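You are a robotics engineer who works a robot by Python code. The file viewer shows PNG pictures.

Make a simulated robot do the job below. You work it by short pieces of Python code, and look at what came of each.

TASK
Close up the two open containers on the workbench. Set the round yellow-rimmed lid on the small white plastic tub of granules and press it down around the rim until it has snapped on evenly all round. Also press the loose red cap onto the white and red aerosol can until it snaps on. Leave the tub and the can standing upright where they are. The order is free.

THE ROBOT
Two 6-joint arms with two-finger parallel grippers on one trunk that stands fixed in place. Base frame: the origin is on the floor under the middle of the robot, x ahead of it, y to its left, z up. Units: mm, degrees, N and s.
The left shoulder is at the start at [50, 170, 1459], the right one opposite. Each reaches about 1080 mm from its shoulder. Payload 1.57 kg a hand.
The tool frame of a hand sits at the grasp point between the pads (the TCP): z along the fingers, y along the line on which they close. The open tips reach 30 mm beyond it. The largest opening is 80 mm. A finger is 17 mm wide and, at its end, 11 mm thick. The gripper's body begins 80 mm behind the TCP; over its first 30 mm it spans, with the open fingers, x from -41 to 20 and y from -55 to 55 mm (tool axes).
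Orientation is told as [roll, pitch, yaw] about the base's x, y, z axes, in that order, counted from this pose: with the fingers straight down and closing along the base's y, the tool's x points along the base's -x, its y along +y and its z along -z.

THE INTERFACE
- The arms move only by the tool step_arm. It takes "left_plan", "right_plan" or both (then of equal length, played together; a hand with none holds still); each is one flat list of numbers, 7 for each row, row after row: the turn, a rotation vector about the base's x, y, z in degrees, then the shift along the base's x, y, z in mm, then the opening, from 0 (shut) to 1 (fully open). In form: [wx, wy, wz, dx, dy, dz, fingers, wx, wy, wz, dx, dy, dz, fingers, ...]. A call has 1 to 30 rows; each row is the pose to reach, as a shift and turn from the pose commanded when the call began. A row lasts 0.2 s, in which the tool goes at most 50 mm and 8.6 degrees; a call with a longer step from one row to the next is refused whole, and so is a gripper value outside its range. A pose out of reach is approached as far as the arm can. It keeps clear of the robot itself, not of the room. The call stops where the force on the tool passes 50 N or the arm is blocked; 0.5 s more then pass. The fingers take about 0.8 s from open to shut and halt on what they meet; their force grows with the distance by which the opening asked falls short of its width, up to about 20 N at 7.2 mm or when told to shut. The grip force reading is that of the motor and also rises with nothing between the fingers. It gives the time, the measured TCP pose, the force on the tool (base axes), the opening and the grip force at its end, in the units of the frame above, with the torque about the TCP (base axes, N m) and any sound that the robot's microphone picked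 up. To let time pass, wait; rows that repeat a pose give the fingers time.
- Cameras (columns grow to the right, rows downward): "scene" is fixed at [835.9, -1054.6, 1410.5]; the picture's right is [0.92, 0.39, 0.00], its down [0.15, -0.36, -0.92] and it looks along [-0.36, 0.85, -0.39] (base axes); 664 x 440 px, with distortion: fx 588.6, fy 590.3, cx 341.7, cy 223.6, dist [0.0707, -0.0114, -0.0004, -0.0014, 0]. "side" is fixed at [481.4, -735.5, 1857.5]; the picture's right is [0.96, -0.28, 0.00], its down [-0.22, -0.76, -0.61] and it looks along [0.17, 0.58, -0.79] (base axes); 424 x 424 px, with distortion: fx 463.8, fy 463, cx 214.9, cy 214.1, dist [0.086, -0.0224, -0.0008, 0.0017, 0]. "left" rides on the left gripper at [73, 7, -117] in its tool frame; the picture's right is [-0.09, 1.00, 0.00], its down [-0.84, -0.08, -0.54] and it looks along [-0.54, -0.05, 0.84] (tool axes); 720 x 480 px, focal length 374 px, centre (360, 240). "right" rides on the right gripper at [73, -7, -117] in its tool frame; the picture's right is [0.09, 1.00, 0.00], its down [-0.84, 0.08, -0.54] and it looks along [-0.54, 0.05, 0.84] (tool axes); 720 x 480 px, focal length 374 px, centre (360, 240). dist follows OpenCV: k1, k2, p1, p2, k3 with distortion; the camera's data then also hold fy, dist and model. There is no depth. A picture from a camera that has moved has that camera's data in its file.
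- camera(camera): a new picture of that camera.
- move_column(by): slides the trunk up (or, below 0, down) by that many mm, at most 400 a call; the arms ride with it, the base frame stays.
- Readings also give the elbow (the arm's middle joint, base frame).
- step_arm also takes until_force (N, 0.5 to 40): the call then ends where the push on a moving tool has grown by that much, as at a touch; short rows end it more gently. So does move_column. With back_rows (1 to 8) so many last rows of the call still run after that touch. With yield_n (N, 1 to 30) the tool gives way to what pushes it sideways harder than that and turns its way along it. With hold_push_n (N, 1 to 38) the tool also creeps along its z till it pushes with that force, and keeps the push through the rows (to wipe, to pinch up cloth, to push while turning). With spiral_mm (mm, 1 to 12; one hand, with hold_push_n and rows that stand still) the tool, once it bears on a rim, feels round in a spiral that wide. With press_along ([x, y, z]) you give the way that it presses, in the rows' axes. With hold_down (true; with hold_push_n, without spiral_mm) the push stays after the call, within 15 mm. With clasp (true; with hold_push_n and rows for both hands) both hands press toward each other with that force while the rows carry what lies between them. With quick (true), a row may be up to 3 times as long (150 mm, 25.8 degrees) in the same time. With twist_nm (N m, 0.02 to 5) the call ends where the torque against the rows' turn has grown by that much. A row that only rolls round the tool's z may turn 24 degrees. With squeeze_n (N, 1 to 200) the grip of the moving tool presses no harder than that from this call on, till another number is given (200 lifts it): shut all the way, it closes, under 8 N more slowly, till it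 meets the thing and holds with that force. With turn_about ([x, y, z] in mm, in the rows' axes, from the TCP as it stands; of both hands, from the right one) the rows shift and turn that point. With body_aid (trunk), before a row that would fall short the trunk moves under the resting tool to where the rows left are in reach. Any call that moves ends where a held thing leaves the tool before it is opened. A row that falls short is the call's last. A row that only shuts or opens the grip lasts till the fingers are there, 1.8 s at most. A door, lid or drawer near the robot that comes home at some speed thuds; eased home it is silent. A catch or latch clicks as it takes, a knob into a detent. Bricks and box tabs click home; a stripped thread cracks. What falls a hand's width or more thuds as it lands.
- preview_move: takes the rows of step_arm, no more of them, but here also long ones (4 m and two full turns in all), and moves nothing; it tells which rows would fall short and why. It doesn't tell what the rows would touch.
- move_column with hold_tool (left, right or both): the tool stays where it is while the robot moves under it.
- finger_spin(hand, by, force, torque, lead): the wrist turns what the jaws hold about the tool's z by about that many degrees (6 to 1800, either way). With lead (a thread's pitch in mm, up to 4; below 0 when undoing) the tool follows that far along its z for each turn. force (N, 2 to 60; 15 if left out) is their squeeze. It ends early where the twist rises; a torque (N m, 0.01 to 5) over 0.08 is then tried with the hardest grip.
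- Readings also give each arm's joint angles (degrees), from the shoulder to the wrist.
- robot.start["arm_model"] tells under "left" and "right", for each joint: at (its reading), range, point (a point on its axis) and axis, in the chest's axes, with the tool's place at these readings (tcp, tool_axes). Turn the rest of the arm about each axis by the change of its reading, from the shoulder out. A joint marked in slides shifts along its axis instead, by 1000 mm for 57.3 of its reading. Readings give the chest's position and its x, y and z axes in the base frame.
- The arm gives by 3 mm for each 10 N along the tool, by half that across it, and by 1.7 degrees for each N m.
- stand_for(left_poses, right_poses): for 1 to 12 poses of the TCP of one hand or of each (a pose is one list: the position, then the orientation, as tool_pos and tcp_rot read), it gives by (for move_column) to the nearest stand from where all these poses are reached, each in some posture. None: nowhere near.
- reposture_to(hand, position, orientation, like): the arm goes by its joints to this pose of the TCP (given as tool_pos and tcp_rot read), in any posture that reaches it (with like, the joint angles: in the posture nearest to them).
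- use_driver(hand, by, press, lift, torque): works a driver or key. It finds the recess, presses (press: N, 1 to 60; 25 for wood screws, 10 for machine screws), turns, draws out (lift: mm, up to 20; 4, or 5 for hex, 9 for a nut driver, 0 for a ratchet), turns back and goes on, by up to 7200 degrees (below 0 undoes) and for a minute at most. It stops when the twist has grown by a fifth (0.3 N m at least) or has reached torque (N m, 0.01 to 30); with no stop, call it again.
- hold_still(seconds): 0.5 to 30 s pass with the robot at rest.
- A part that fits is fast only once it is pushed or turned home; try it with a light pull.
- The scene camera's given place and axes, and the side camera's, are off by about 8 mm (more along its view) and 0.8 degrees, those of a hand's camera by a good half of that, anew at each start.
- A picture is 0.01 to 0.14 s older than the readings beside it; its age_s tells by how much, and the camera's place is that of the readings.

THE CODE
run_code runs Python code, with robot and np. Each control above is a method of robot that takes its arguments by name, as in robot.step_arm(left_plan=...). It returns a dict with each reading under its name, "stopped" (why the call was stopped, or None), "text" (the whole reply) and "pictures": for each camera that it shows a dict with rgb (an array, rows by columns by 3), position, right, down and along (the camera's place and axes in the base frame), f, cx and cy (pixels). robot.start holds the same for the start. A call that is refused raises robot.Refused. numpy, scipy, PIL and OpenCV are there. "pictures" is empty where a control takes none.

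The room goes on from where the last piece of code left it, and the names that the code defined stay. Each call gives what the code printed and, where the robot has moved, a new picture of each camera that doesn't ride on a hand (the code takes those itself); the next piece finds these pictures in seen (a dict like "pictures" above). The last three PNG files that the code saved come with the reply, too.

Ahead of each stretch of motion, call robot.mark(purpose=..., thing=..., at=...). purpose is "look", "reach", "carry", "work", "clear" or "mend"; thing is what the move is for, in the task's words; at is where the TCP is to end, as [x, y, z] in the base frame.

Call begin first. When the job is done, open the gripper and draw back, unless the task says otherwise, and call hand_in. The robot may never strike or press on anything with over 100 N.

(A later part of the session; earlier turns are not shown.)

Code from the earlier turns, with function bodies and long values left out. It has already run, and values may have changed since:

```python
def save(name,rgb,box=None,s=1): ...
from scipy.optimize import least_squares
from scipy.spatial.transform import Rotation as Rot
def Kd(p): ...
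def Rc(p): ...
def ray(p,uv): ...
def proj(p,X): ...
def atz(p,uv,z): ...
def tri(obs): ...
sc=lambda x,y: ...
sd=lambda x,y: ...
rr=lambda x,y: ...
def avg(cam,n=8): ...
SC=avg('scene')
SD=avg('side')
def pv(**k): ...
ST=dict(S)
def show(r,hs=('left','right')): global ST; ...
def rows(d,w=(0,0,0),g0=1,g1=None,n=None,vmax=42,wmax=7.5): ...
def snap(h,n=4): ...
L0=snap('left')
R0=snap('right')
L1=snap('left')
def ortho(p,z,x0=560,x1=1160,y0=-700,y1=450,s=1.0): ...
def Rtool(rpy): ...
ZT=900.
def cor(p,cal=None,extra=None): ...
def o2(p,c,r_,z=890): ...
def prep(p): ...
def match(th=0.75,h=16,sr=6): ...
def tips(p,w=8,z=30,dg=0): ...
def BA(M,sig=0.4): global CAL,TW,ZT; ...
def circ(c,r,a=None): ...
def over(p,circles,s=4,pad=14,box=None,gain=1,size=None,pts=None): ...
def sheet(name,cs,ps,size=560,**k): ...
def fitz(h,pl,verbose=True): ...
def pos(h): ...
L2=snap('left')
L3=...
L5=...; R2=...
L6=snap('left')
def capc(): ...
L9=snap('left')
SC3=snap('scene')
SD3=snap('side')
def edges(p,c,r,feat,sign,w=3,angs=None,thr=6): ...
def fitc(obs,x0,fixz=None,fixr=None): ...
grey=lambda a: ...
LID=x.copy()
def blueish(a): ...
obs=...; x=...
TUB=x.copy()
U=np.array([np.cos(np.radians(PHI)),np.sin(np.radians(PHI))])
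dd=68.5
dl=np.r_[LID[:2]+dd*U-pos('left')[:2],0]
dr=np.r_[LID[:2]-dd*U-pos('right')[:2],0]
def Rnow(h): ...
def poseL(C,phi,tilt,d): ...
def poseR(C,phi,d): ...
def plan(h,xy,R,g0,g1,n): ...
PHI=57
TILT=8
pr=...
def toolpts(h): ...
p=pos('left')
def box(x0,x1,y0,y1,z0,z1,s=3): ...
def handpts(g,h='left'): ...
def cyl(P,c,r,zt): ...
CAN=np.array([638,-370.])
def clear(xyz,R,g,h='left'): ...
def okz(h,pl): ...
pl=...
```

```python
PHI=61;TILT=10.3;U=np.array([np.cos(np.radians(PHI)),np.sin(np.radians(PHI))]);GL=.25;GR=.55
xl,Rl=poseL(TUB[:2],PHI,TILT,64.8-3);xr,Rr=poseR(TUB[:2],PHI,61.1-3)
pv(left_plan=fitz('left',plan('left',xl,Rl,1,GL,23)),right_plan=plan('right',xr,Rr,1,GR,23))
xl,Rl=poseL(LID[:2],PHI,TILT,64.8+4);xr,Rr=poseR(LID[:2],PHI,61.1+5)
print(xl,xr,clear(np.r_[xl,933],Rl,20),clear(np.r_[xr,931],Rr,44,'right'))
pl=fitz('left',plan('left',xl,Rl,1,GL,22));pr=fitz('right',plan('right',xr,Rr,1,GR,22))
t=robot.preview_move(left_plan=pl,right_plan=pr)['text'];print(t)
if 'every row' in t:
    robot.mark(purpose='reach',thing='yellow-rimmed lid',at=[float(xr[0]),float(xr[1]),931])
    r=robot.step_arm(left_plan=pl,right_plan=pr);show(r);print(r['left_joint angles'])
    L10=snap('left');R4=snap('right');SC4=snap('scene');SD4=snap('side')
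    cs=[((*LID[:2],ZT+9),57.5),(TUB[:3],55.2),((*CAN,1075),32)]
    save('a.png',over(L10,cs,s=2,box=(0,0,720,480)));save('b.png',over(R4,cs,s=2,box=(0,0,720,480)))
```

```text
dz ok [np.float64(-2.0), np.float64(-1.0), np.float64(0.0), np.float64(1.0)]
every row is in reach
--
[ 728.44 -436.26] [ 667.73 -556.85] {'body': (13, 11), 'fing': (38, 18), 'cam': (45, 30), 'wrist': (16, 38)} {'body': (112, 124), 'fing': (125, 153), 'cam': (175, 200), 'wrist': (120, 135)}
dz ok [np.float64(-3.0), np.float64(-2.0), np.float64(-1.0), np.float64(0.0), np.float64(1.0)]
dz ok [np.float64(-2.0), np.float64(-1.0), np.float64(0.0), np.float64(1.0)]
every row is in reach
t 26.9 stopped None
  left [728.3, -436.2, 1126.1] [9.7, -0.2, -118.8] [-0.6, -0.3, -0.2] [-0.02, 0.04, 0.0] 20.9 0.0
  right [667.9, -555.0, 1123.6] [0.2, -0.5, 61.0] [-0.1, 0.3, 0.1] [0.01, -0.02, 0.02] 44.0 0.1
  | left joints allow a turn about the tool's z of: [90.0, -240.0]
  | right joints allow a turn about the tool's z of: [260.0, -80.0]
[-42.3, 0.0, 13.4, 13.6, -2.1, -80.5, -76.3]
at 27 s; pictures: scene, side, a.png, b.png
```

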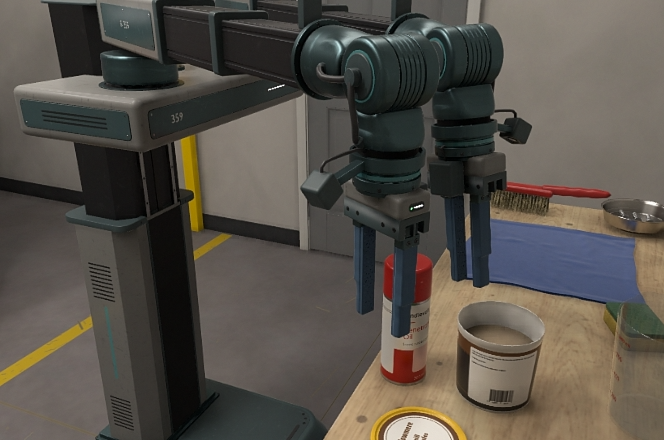

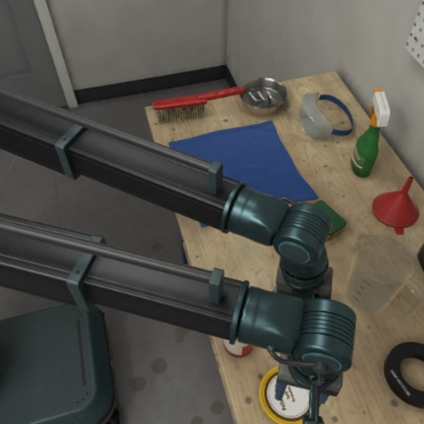

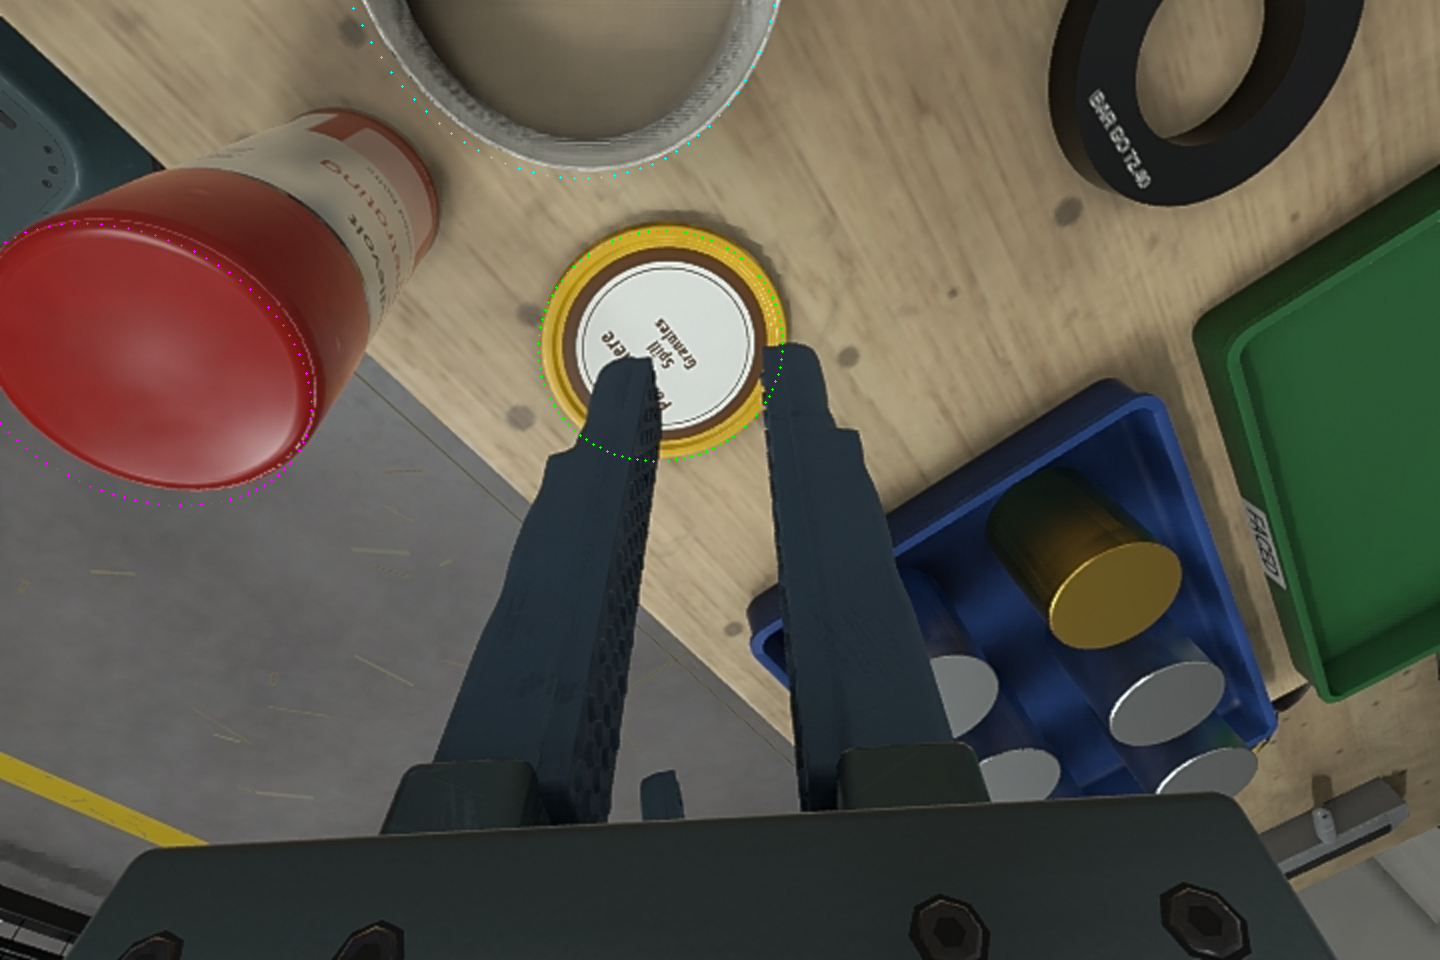

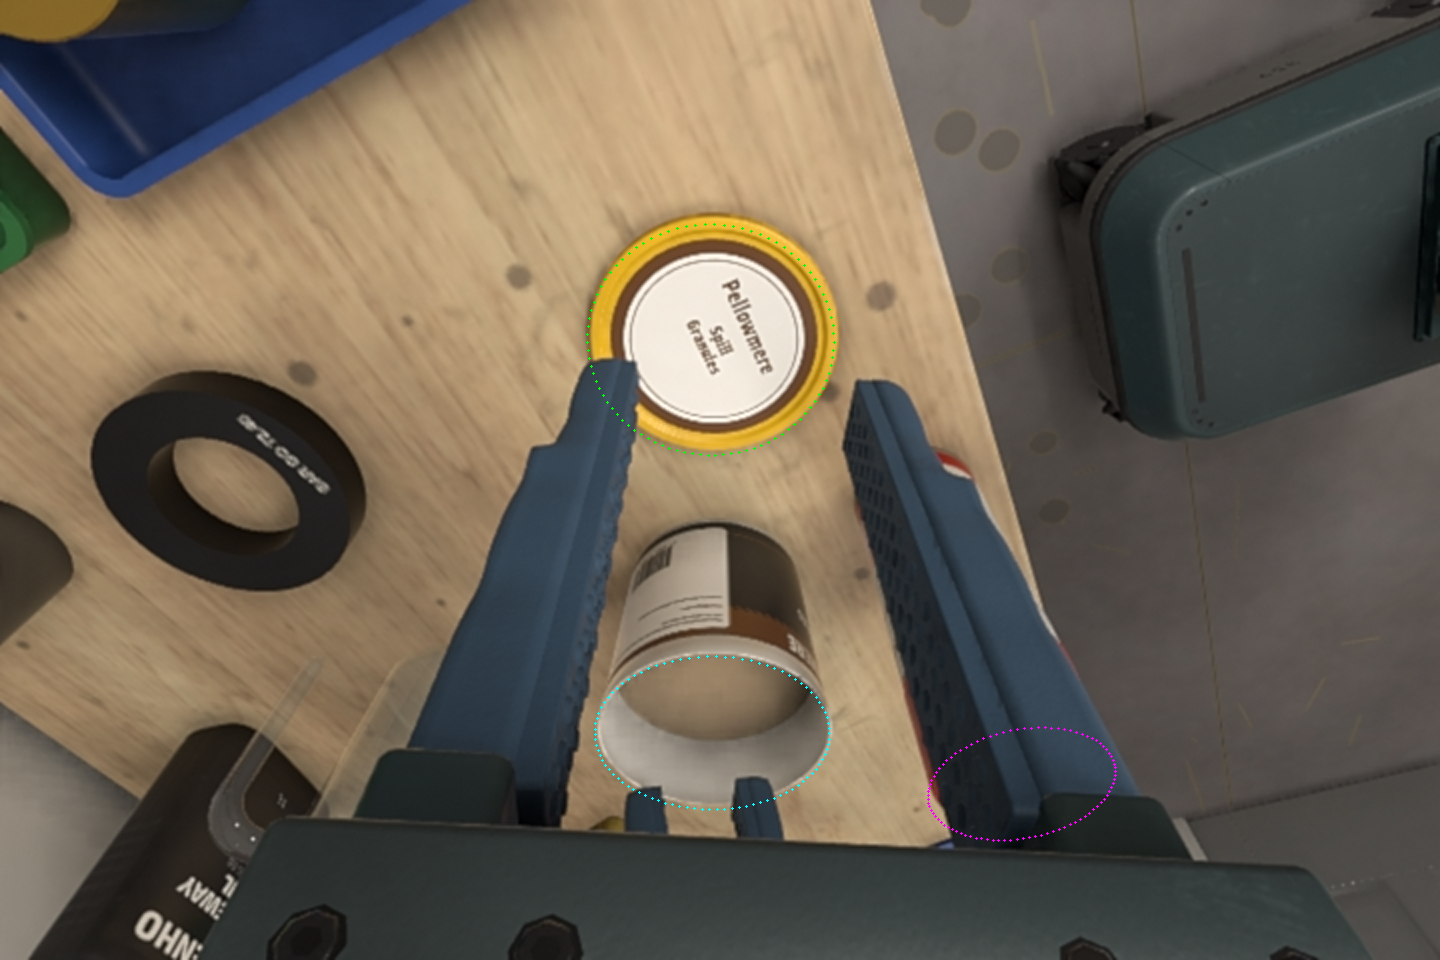

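```python
IM=[L0,L1,R0,SD,SC,L2,L3,L5,R2,L6,L10,R4]
def thin(M,n=8): 
    o=[]
    for a,b,u,v in M:
        k=np.unique(np.linspace(0,len(u)-1,min(n,len(u))).astype(int));o.append((a,b,u[k],v[k]))
    return o
M=thin(match(th=0.8));BA(M)
def fitlid(ps,x,fixz=None,v=True):
    for it in range(2):
        obs=[(p,edges(p,x[:3],x[3],grey,-1,w=2.5,thr=15)) for p in ps];x,e=fitc(obs,x,fixz=fixz)
    print('lid',x,e)
    if v:
        for o in obs: print('  ',o[0]['cam'],len(o[1]),fitc([o],x,fixz=x[2]))
    return x
def fittub(ps,x):
    for it in range(2):
        obs=[(p,edges(p,x[:3],x[3],lambda a:a[...,2],-1,w=2.5,thr=12)) for p in ps];x,e=fitc(obs,x)
    print('tub',x,e)
    for o in obs: print('  ',o[0]['cam'],len(o[1]),fitc([o],x,fixz=x[2]))
    return x
LID=fitlid([L2,L6,R0,R2,SD,SC,L10,R4],np.r_[LID[:2],ZT+7.6,42.3])
TUB=fittub([L1,L2,L5,L6,SC,L10,R4],np.r_[TUB[:2],ZT+107.4,55.2])
def corners(h):
    g=ST[h+'_grip_width']/2+.8
    return pos(h)+np.array([[-8.3,-g,30],[-8.3,g,30]])@Rnow(h).T
for h in('left','right'):
    c=corners(h);print(h,c,np.linalg.norm(c[:,:2]-LID[:2],axis=1))
print(clear(np.r_[pos('left')[:2],ZT+33],Rnow('left'),21))
```

```text
[(0, 1, 30), (0, 2, 30), (0, 3, 30), (0, 4, 30), (0, 5, 30), (0, 6, 17), (0, 7, 30), (0, 9, 30), (0, 11, 6), (1, 2, 30), (1, 3, 30), (1, 4, 30), (1, 5, 30), (1, 6, 23), (1, 7, 30), (1, 8, 9), (1, 9, 30), (1, 10, 5), (1, 11, 14), (2, 3, 30), (2, 4, 12), (2, 5, 30), (2, 6, 17), (2, 7, 11), (2, 8, 30), (2, 9, 30), (2, 10, 30), (2, 11, 30), (3, 4, 30), (3, 5, 30), (3, 6, 17), (3, 7, 30), (3, 8, 30), (3, 9, 30), (3, 10, 18), (3, 11, 29), (4, 5, 30), (4, 6, 2), (4, 7, 3), (4, 8, 1), (4, 9, 18), (4, 10, 1), (4, 11, 1), (5, 6, 29), (5, 7, 30), (5, 8, 29), (5, 9, 30), (5, 10, 30), (5, 11, 30), (6, 7, 7), (6, 8, 2), (6, 9, 19),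 (6, 11, 4), (7, 8, 7), (7, 9, 28), (7, 10, 1), (7, 11, 1), (8, 9, 28), (8, 10, 30), (8, 11, 30), (9, 10, 5), (9, 11, 29), (10, 11, 30)]
ZT 896.712469024082 +- 0.8049025645417766 tip [ 8.02 29.69  0.01] rms 0.3767472391173307 1855
left [ 0.15  0.29 -0.05  3.49 -0.17  8.55] [0.04 0.04 0.04 0.18 0.36 0.8 ]
right [-0.1  -0.13 -0.27 -3.24 -2.68  7.6 ] [0.05 0.05 0.05 0.21 0.38 0.86]
scene [-0.74  0.14  0.49  1.3  -3.68  0.51] [0.05 0.08 0.07 1.39 1.23 1.38]
side [-0.15  0.27  0.21  3.9   0.63  8.92] [0.08 0.1  0.07 2.07 1.64 1.2 ]
[[-0.   -0.04 -0.03 -0.03  0.04 -0.09]
 [ 0.05  0.06  0.04 -0.09 -0.01  0.7 ]
 [-0.06  0.   -0.02 -0.12  0.16 -0.  ]
 [ 0.03  0.01 -0.05 -0.06  0.23  0.05]
 [-0.03  0.01  0.03  0.12 -0.13 -0.3 ]
 [-0.04  0.02  0.04  0.07 -0.69 -0.09]
 [ 0.01 -0.01 -0.03 -0.12 -0.05  0.03]
 [ 0.   -0.02 -0.07  0.04 -0.04  0.11]
 [ 0.03  0.12  0.04 -0.24  0.07 -0.06]
 [ 0.04  0.03  0.05  2.23  0.1  -0.04]]
lid [ 700.75 -499.35  904.3    42.24] 0.15814403092241988
   left 54 (array([ 700.86, -499.38,  904.3 ,   42.08]), np.float64(0.050883423387602725))
   left 59 (array([ 700.87, -499.25,  904.3 ,   42.09]), np.float64(0.0638450843871498))
   right 72 (array([ 700.91, -499.36,  904.3 ,   42.6 ]), np.float64(0.05617857548158227))
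   right 72 (array([ 700.91, -499.25,  904.3 ,   42.48]), np.float64(0.06969633348945893))
   side 72 (array([ 700.7 , -499.3 ,  904.3 ,   42.59]), np.float64(0.0494230363850905))
   scene 34 (array([ 700.58, -499.08,  904.3 ,   42.01]), np.float64(0.0547582234494973))
   left 61 (array([ 700.8 , -499.35,  904.3 ,   42.07]), np.float64(0.06689874008377442))
   right 70 (array([ 700.62, -499.44,  904.3 ,   42.22]), np.float64(0.053723219568737206))
tub [ 763.66 -358.24 1003.83   55.16] 0.20391983766581284
   left 71 (array([ 763.56, -358.06, 1003.83,   55.15]), np.float64(0.1380150637743462))
   left 48 (array([ 763.78, -358.13, 1003.83,   55.34]), np.float64(0.12565312202731208))
   left 56 (array([ 763.94, -358.28, 1003.83,   55.21]), np.float64(0.09371064990419559))
   left 45 (array([ 763.62, -358.23, 1003.83,   55.12]), np.float64(0.12236345240645186))
   scene 52 (array([ 763.31, -358.5 , 1003.83,   55.29]), np.float64(0.3169826951069396))
   left 28 (array([ 763.78, -358.86, 1003.83,   54.61]), np.float64(0.11644485504065023))
   right 43 (array([ 763.01, -358.31, 1003.83,   55.6 ]), np.float64(0.2466262881841218))
left [[ 718.96 -440.66 1094.66]
 [ 738.4  -451.34 1098.45]] [61.45 61.02]
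right [[ 691.9  -558.51 1093.59]
 [ 652.02 -536.41 1093.75]] [59.82 61.22]
{'body': (14, 10), 'fing': (38, 18), 'cam': (46, 26), 'wrist': (17, 36)}
at 27 s; pictures: none, as the robot has not moved
```

```python
r=robot.move_column(by=-176);show(r)
L11=snap('left');R5=snap('right');SC5=snap('scene')
for p in (L11,R5): 
    x=fitlid([p],LID,fixz=LID[2],v=False)
    print('  by size',fitc([(p,edges(p,x[:3],x[3],grey,-1,w=2,thr=15))],x,fixr=42.12))
for h in('left','right'):
    c=corners(h);print(h,c,np.linalg.norm(c[:,:2]-LID[:2],axis=1))
cs=[((*LID[:2],ZT+9),57.5),((*LID[:2],ZT),57.5),(LID[:3],42.1)]
cc=np.vstack([corners('left'),corners('right')]);cc2=cc.copy();cc2[:,2]=ZT+9
save('a.png',over(L11,cs,s=2,box=(0,0,720,480),pts=proj(cor(L11),np.vstack([cc,cc2]))));save('b.png',over(R5,cs,s=2,box=(0,0,720,480),pts=proj(cor(R5),np.vstack([cc,cc2]))))
save('c.png',over(SC5,cs,s=4,box=(290,190,570,440),gain=1.3,pts=proj(cor(SC5),cc)))
```

```text
t 29.4 stopped None
  left [727.7, -435.1, 951.0] [10.2, 0.0, -118.8] [0.1, 0.0, 0.2] [-0.04, -0.01, -0.01] 20.9 0.1
  right [667.1, -554.9, 946.4] [0.2, -0.6, 61.0] [-0.5, -0.5, 0.0] [0.02, -0.01, 0.02] 44.0 0.0
lid [ 700.99 -500.22  904.3    42.29] 0.10139360089022234
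  by size (array([ 700.01, -502.28,  902.49,   42.12]), np.float64(0.09923320065224082))
lid [ 699.27 -499.81  904.3    41.86] 0.05096016369400128
  by size (array([ 699.64, -499.06,  903.36,   42.12]), np.float64(0.09917068923630629))
left [[ 718.65 -439.6   919.48]
 [ 738.06 -450.27  923.47]] [62.38 61.66]
right [[ 691.13 -558.37  916.41]
 [ 651.24 -536.26  916.57]] [59.79 61.75]
at 29 s; pictures: scene, side, a.png, b.png, c.png
```

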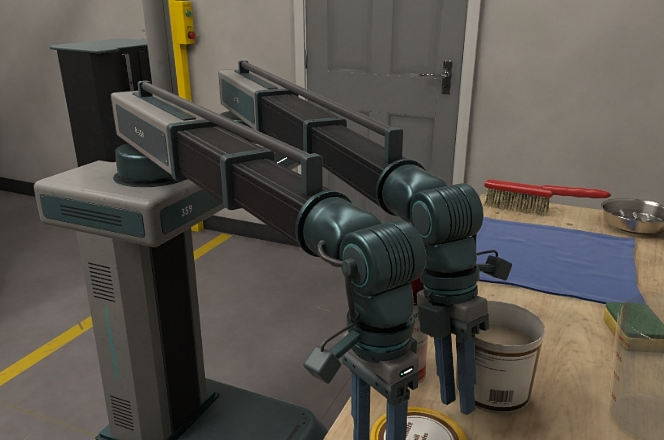

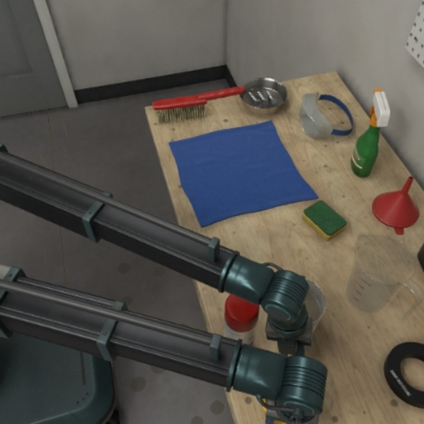

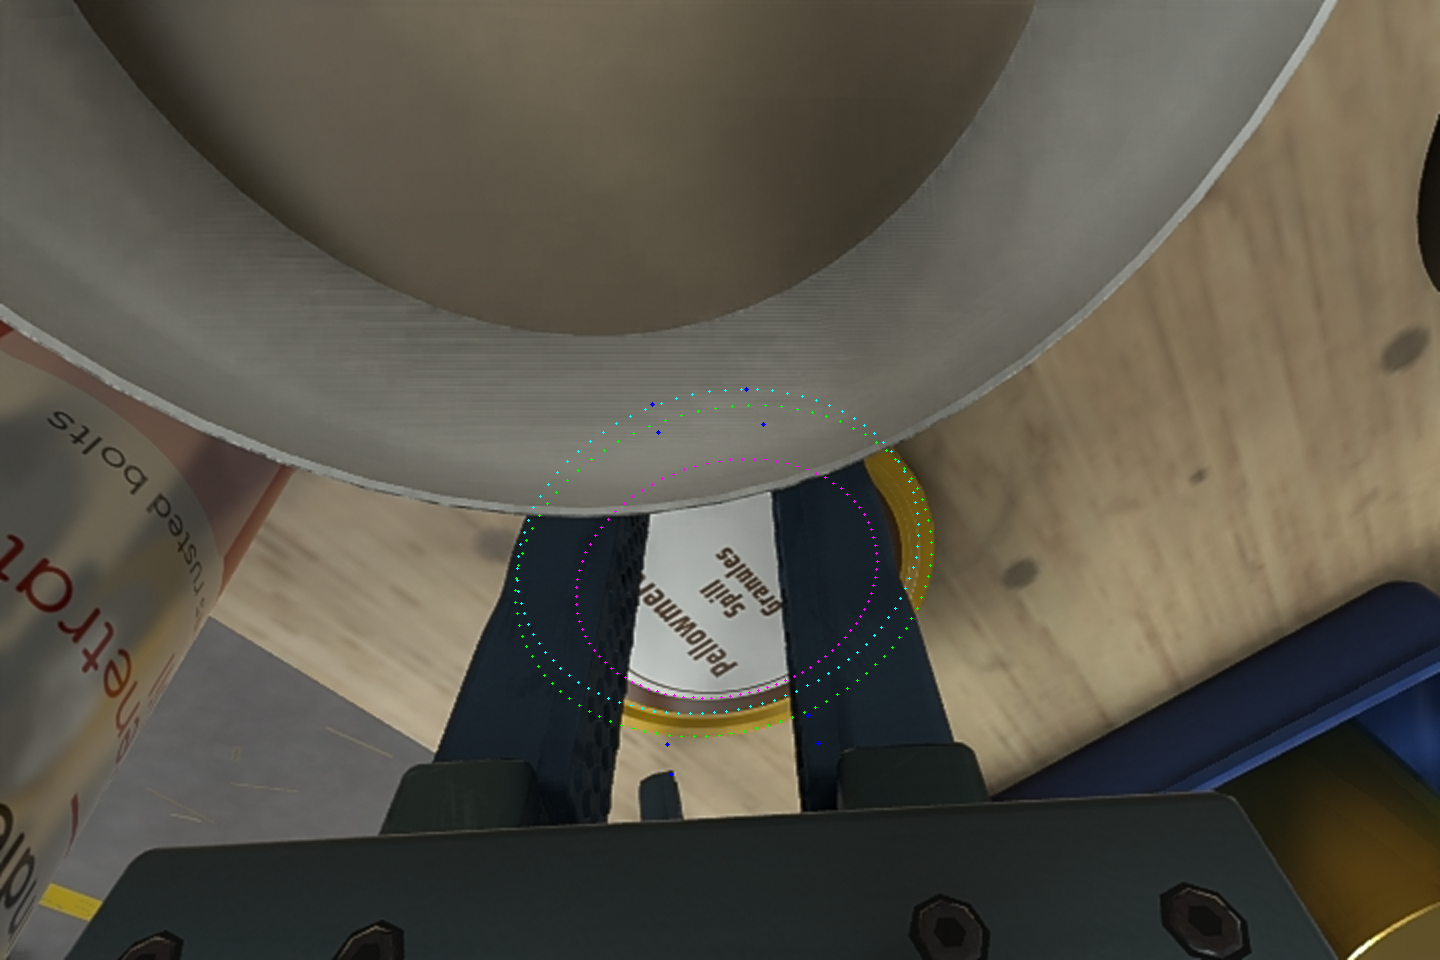

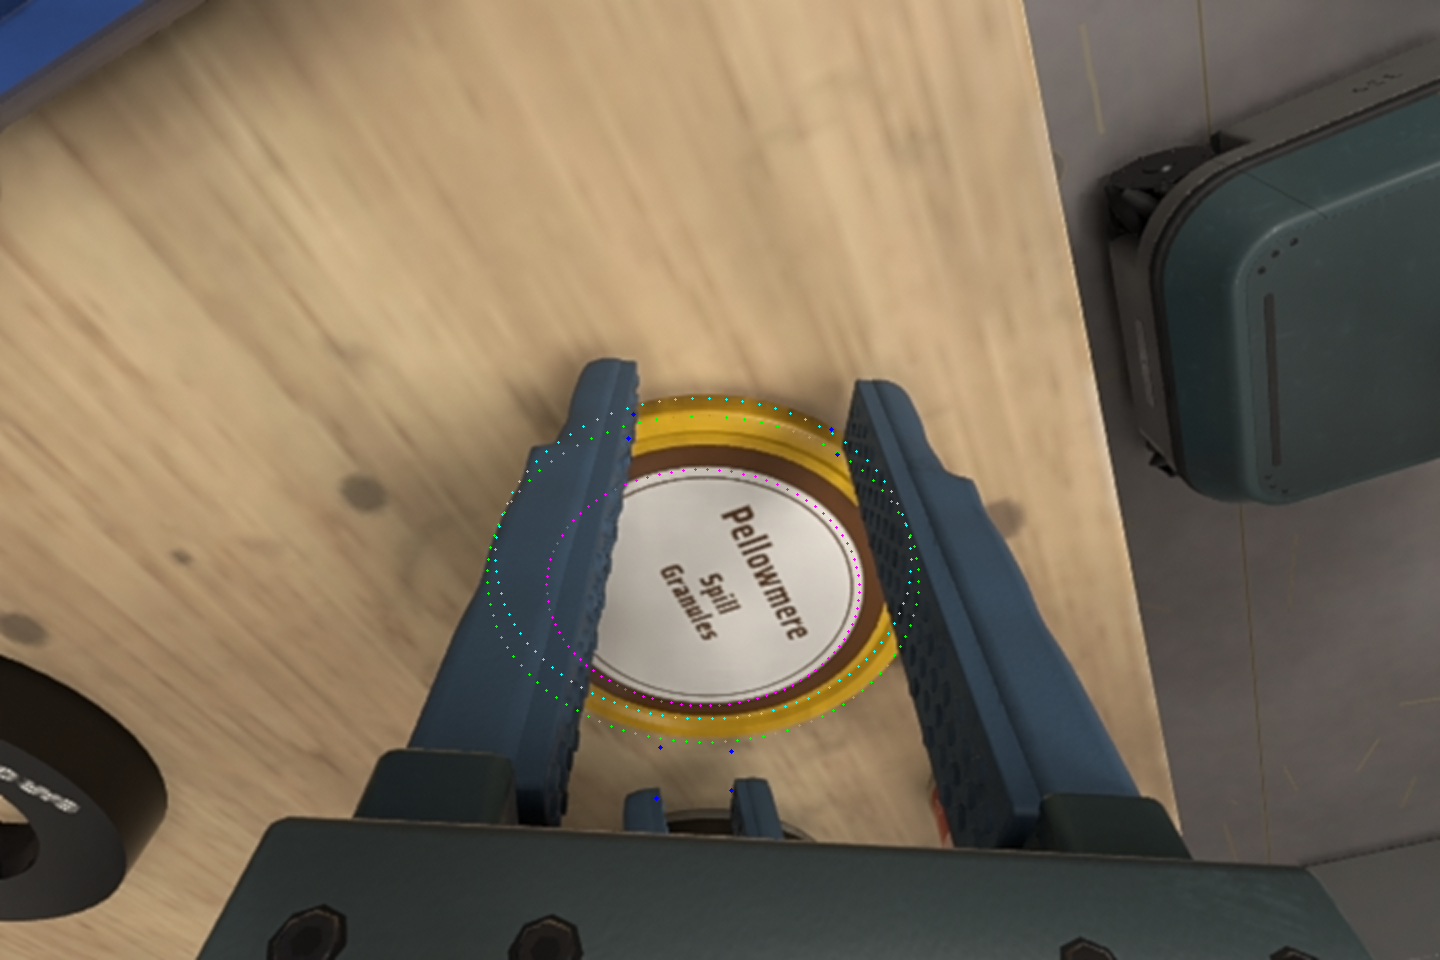

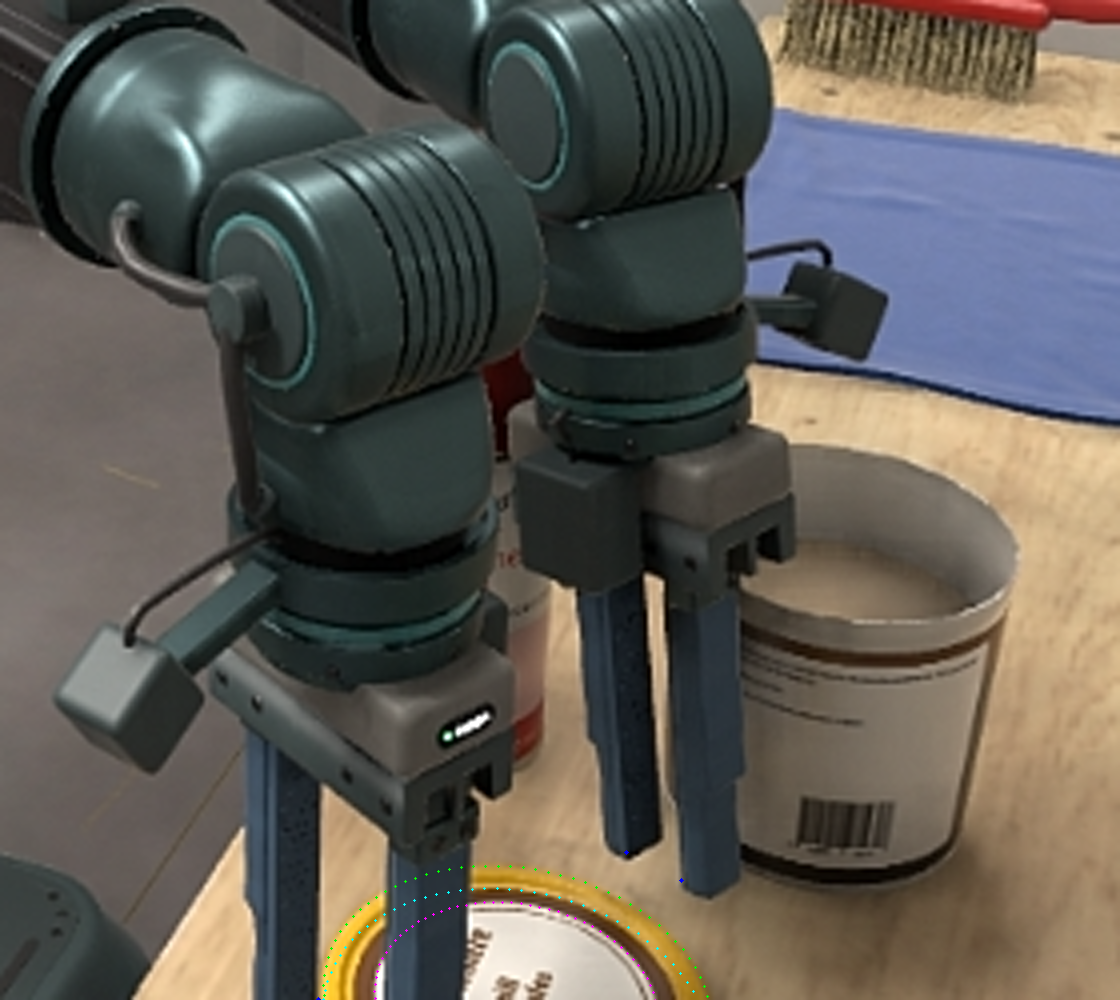

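```python
r=robot.step_arm(right_plan=fitz('right',[0,0,0,*(-2*U),0,GR]));show(r)
r=robot.move_column(by=float(896.3-(pos('right')[2]-30)),until_force=3);show(r)
R6=snap('right');SC6=snap('scene')
x=fitlid([R6],LID,fixz=LID[2],v=False)
print('  by size',fitc([(R6,edges(R6,x[:3],x[3],grey,-1,w=2,thr=15))],x,fixr=42.12))
for h in('left','right'):
    c=corners(h);print(h,c,np.linalg.norm(c[:,:2]-LID[:2],axis=1))
cc=np.vstack([corners('left'),corners('right')])
save('b.png',over(R6,cs[2:],s=4,box=(220,150,500,430),pts=proj(cor(R6),cc)))
save('c.png',over(SC6,cs[2:],s=8,box=(350,350,510,440),gain=1.3,pts=proj(cor(SC6),cc)))
```

```text
dz ok [np.float64(-3.0), np.float64(-2.0), np.float64(-1.0), np.float64(0.0), np.float64(1.0), np.float64(2.0)]
t 29.9 stopped None
  left [727.7, -435.4, 950.6] [10.2, 0.0, -118.8] [-0.2, 0.4, 1.2] [0.02, -0.01, 0.0] 20.9 0.1
  right [665.2, -556.1, 947.0] [0.0, -0.6, 60.9] [-1.2, -0.5, -0.1] [0.0, -0.01, 0.02] 44.0 0.1
  | right joints allow a turn about the tool's z of: [260.0, -80.0]
t 31.7 stopped the force on the tool changed by as much as was asked; the commanded pose is now the measured one
  left [728.7, -435.3, 933.0] [10.2, 0.0, -118.8] [0.0, 1.0, -0.4] [0.02, 0.0, -0.04] 20.9 0.0
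  right [665.7, -556.6, 929.7] [0.0, -0.2, 60.9] [-0.3, 0.4, 6.9] [-0.08, -0.02, -0.03] 44.1 0.1
  | stopped: the force on the tool changed by as much as was asked; the commanded pose is now the measured one
lid [ 698.67 -499.38  904.3    41.89] 0.07434416274842143
  by size (array([ 698.99, -498.7 ,  903.55,   42.12]), np.float64(0.06345320472078642))
left [[ 719.65 -439.8   901.48]
 [ 739.06 -450.47  905.47]] [62.48 62.11]
right [[ 689.75 -560.37  899.73]
 [ 649.82 -538.14  899.73]] [62.   64.02]
at 32 s; pictures: scene, side, b.png, c.png
```

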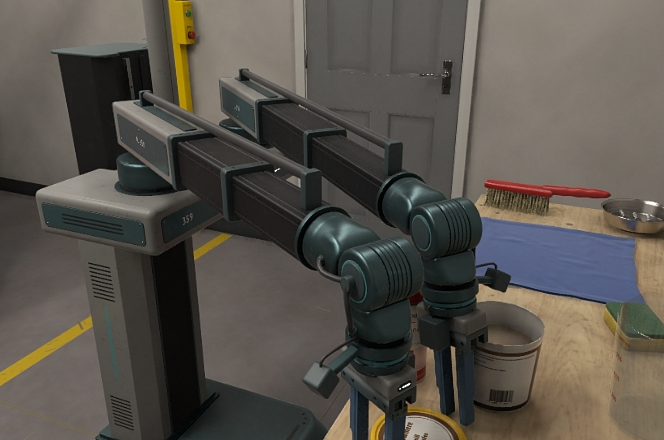

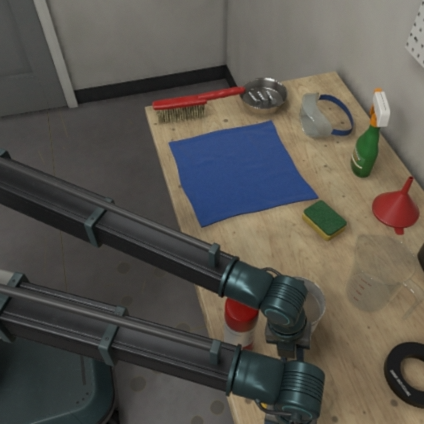

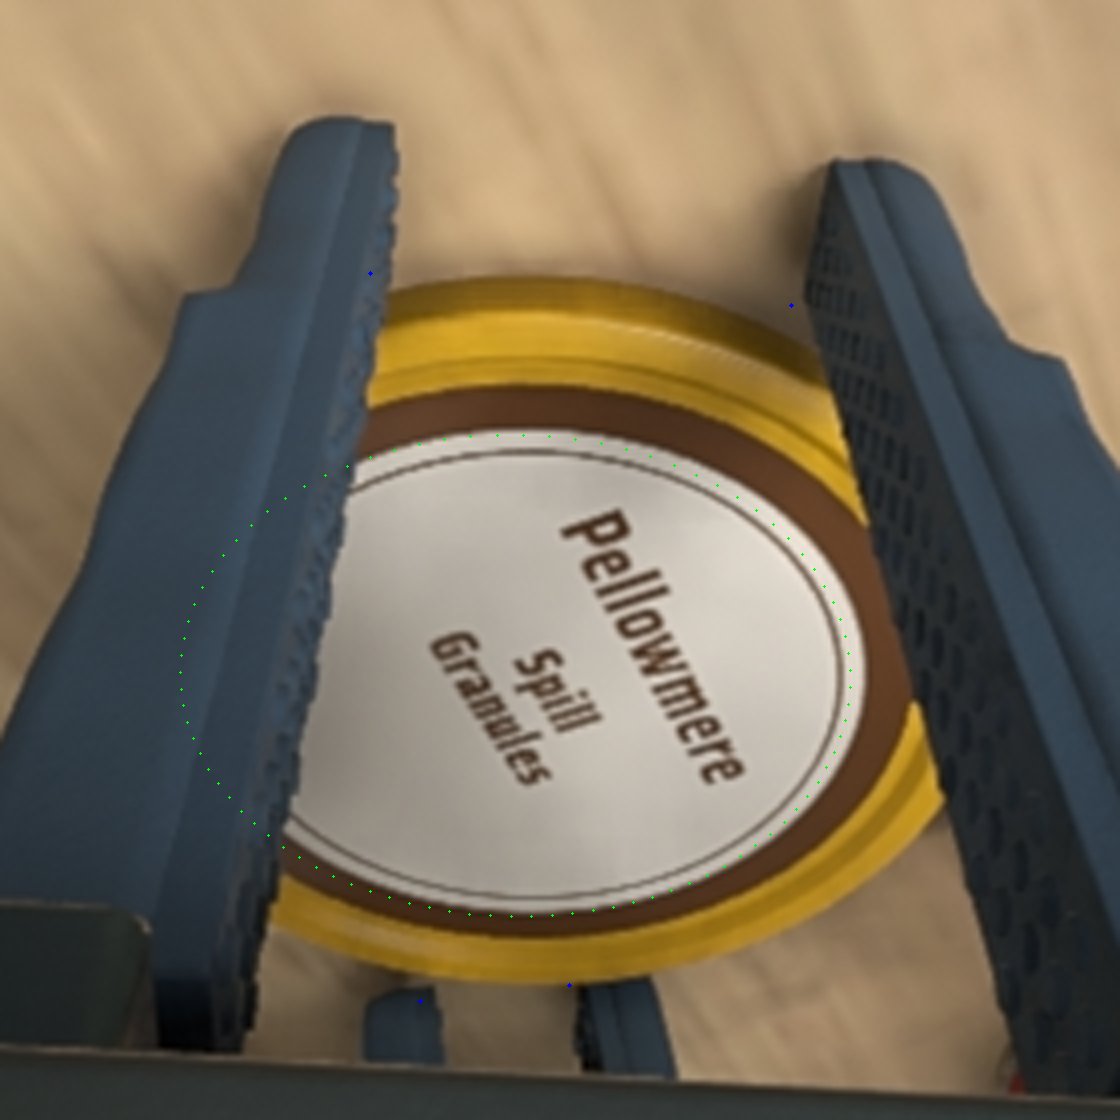

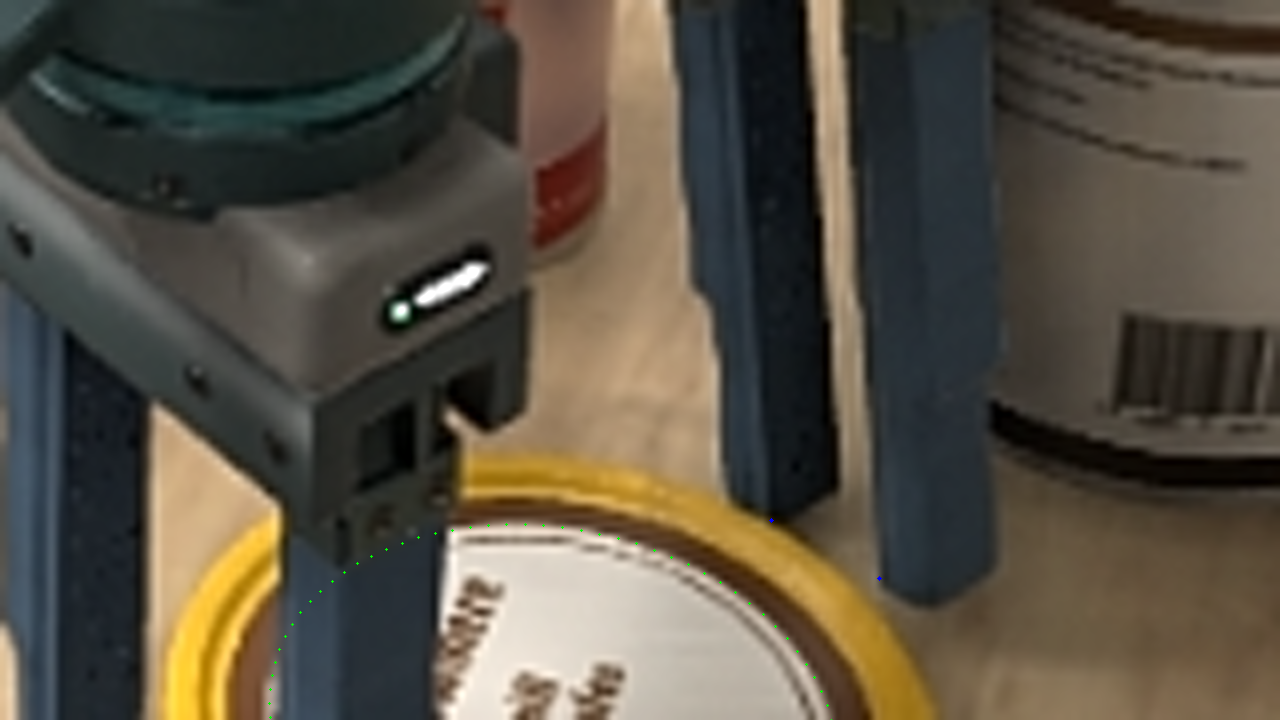

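```python
r=robot.move_column(by=1.2);show(r)
zl=fitz('left',[0,0,0,*(-6*U),0,GL])[5];zr=fitz('right',[0,0,0,*(6*U),0,GR])[5];print(zl,zr)
```

```text
t 32.5 stopped None
  left [728.9, -435.6, 934.9] [10.2, 0.0, -118.8] [0.9, 0.0, -0.5] [-0.02, -0.01, 0.02] 20.9 0.1
  right [665.6, -556.3, 930.2] [0.1, -0.4, 60.9] [0.8, 0.0, 0.6] [-0.03, 0.0, 0.0] 44.3 0.0
dz ok [np.float64(-2.0), np.float64(-1.0), np.float64(0.0), np.float64(1.0), np.float64(2.0)]
dz ok [np.float64(-2.0), np.float64(-1.0), np.float64(0.0), np.float64(1.0), np.float64(2.0)]
0.0 0.0
at 32 s; pictures: scene, side
```

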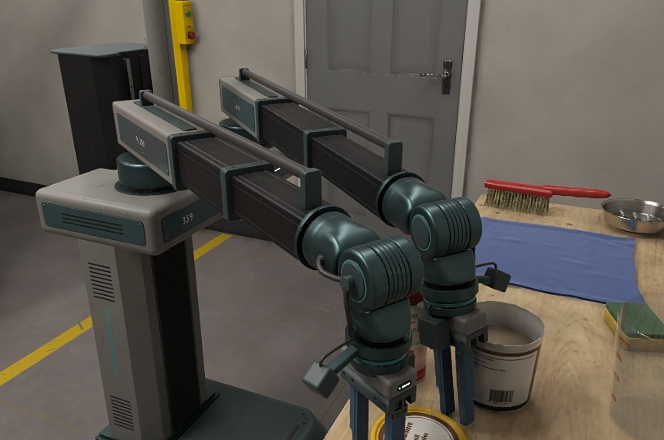

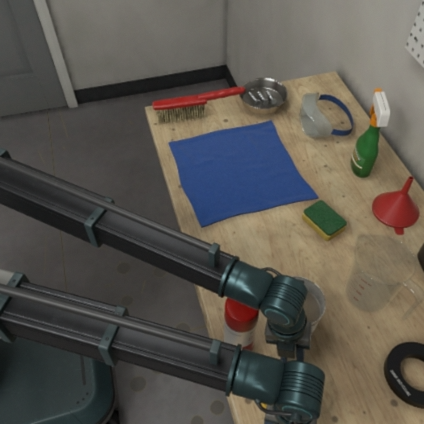

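```python
w=-2.5*Rnow('left')[:,2]
pl=[];pr=[]
for s in [.5,1,1,1,1,1,1,1]:
    pl+=[*(w*s),*(-3.5*s*U),0,GL];pr+=[0,0,0,*(3.5*s*U),0,GR]
pl=[float(v) for v in pl];pr=[float(v) for v in pr]
pv(left_plan=pl,right_plan=pr)
r=robot.step_arm(left_plan=pl,right_plan=pr,clasp=True,hold_push_n=7);show(r)
def look():
    global Rp,Sp,Lp
    Rp=snap('right');Sp=snap('scene');Lp=snap('left')
look();R7=Rp
x=fitlid([Rp],LID,fixz=LID[2],v=False)
print('  by size',fitc([(Rp,edges(Rp,x[:3],x[3],grey,-1,w=2,thr=15))],x,fixr=42.12))
for h in('left','right'):
    c=corners(h);print(h,c,np.linalg.norm(c[:,:2]-x[:2],axis=1))
cc=np.vstack([corners('left'),corners('right')])
save('b.png',over(Rp,cs[2:],s=4,box=(220,150,500,430),pts=proj(cor(Rp),cc)))
save('c.png',over(Sp,cs[2:],s=8,box=(350,350,510,440),gain=1.3,pts=proj(cor(Sp),cc)))
```

```text
every row is in reach
--
t 34.2 stopped None
  left [726.8, -439.8, 935.4] [10.1, 0.1, -116.2] [0.6, 7.3, 1.5] [0.21, -0.01, -0.06] 21.6 1.0
  right [668.2, -551.6, 931.8] [-0.2, 0.1, 60.6] [-1.7, -6.9, -0.7] [-0.21, 0.02, -0.17] 44.2 1.6
  | left joints allow a turn about the tool's z of: [100.0, -240.0]
  | right joints allow a turn about the tool's z of: [260.0, -80.0]
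lid [ 698.31 -498.92  904.3    42.  ] 0.0629477143545293
  by size (array([ 698.47, -498.57,  903.91,   42.12]), np.float64(0.01700171606617005))
left [[ 717.63 -444.48  903.82]
 [ 738.12 -454.57  907.88]] [57.77 59.6 ]
right [[ 692.29 -555.71  901.87]
 [ 652.39 -533.22  901.71]] [57.1  57.32]
at 34 s; pictures: scene, side, b.png, c.png
```

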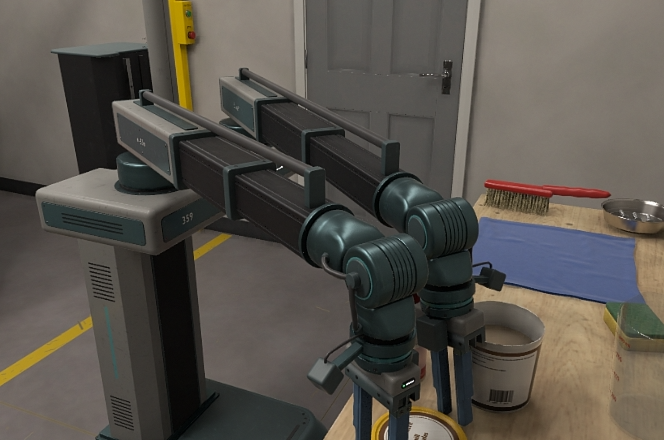

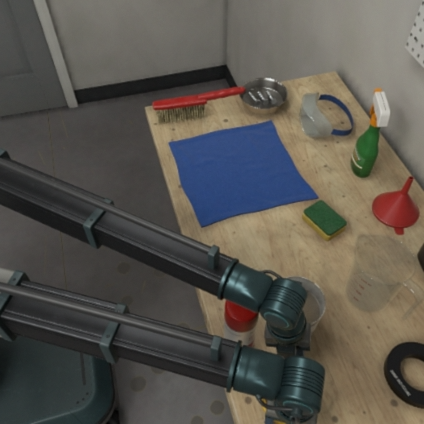

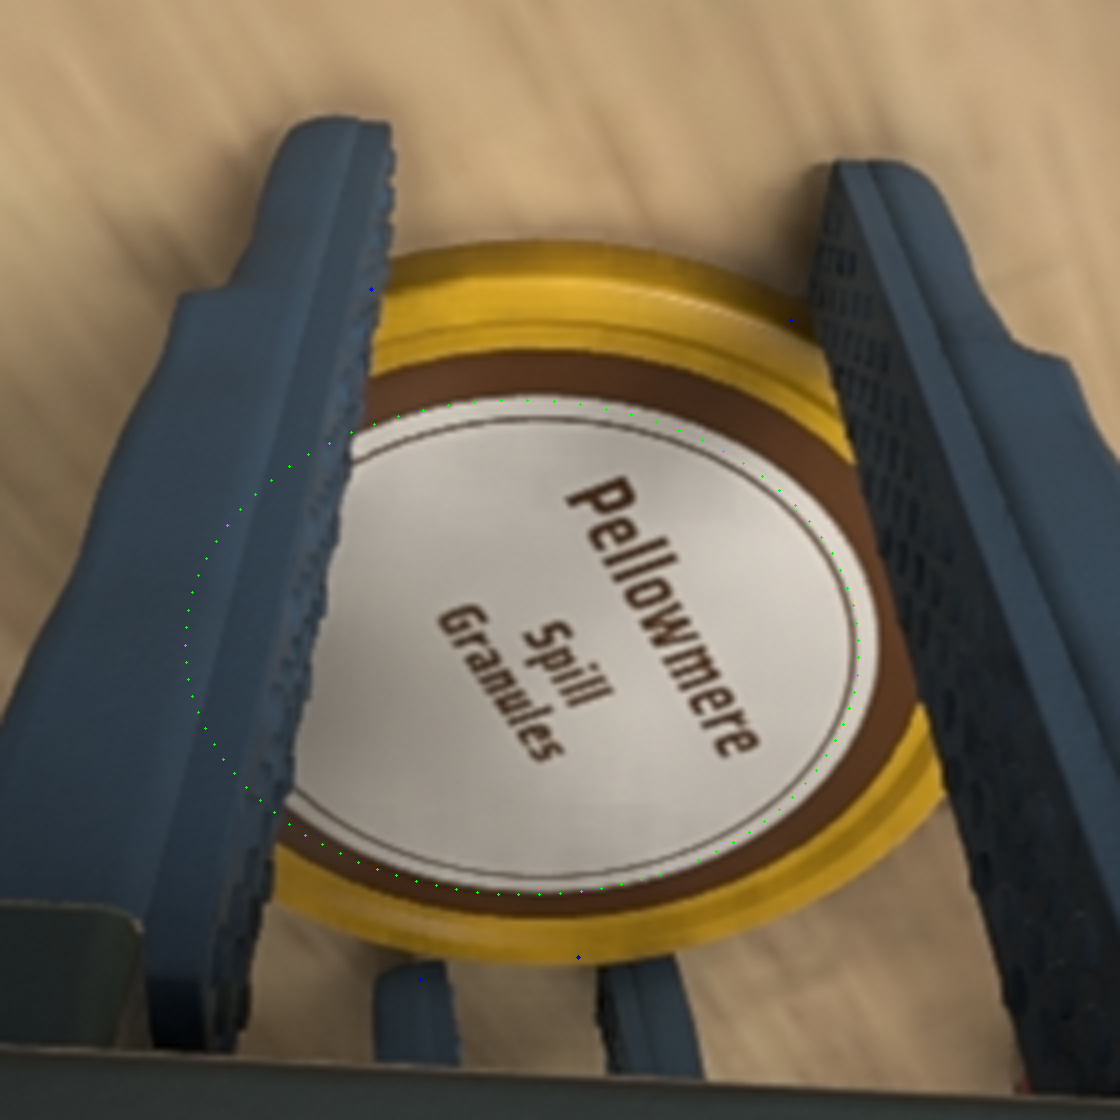

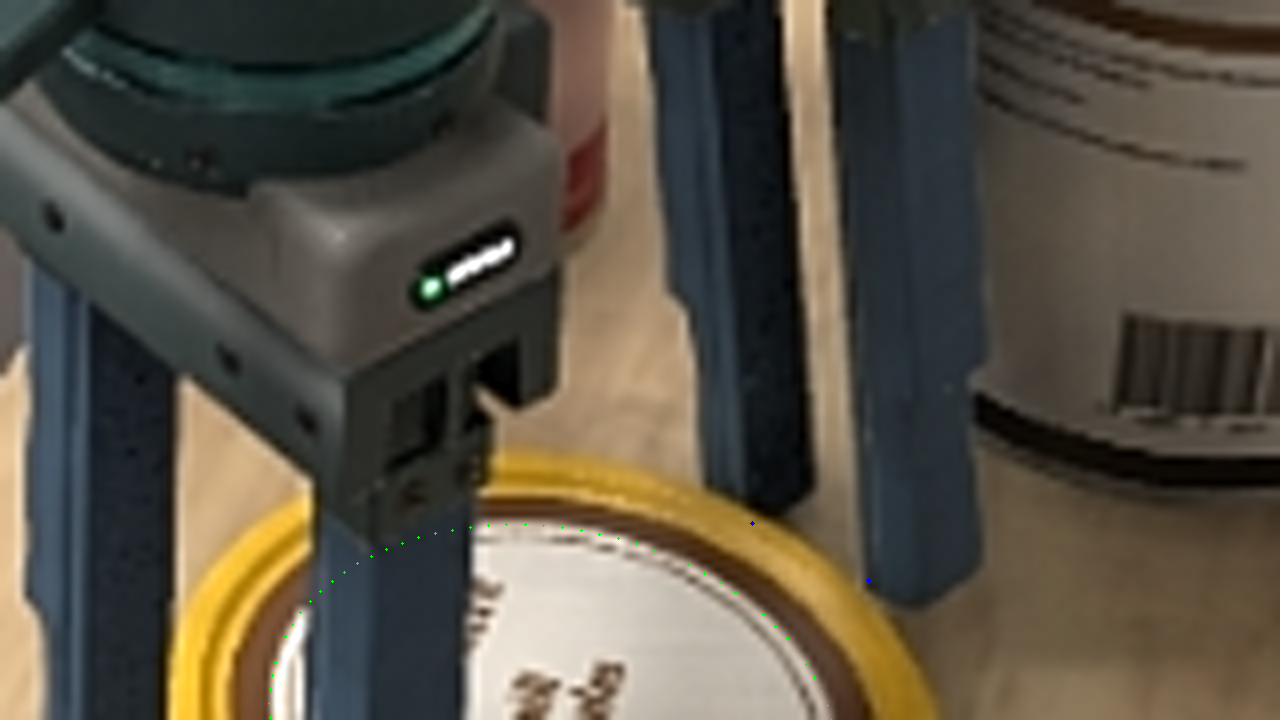

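```python
robot.mark(purpose='carry',thing='yellow-rimmed lid',at=[731,-410.5,1033])
r=robot.move_column(by=18);show(r)
look()
def lidpose(p,c0,r=42.12):
    u=edges(p,c0,r,grey,-1,w=2.5,thr=15);q=cor(p);v=ray(q,u)
    def f(x):
        n=np.array([x[3],x[4],1.]);t=((x[:3]-q['position'])@n)/(v@n);P=q['position']+v*t[:,None]
        return np.r_[np.linalg.norm(P-x[:3],axis=1)-r,x[3:]*.5]
    s=least_squares(f,np.r_[c0,0,0],loss='soft_l1',f_scale=.1);s=least_squares(f,s.x,loss='cauchy',f_scale=.1)
    return s.x[:3],np.degrees(s.x[3:]),np.median(abs(s.fun))
c7=lidpose(R7,np.array([698.4,-498.7,904]));print(c7);OFF=c7[0]-R7['tp']
c=lidpose(Rp,pos('right')+OFF);print(c,c[0]-pos('right'),OFF)
save('b.png',np.hstack([R7['rgb'][150:430,220:500],Rp['rgb'][150:430,220:500]]),None,3)
save('c.png',Sp['rgb'],(350,330,510,440),7)
```

```text
t 35.1 stopped None
  left [727.2, -439.0, 953.1] [10.2, 0.2, -116.2] [1.4, 7.5, 0.1] [0.22, -0.06, -0.06] 21.6 1.3
  right [668.5, -553.5, 949.6] [-0.2, 0.1, 60.6] [-2.0, -7.1, -0.3] [-0.19, 0.05, -0.19] 44.2 1.3
(array([ 698.5 , -498.52,  903.84]), array([ 0.  , -0.03]), np.float64(0.01796486133405395))
(array([ 698.57, -498.48,  922.21]), array([0.18, 0.45]), np.float64(0.040579634217216665)) [ 30.07  55.02 -27.39] [ 30.3   53.08 -27.96]
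at 35 s; pictures: scene, side, b.png, c.png
```

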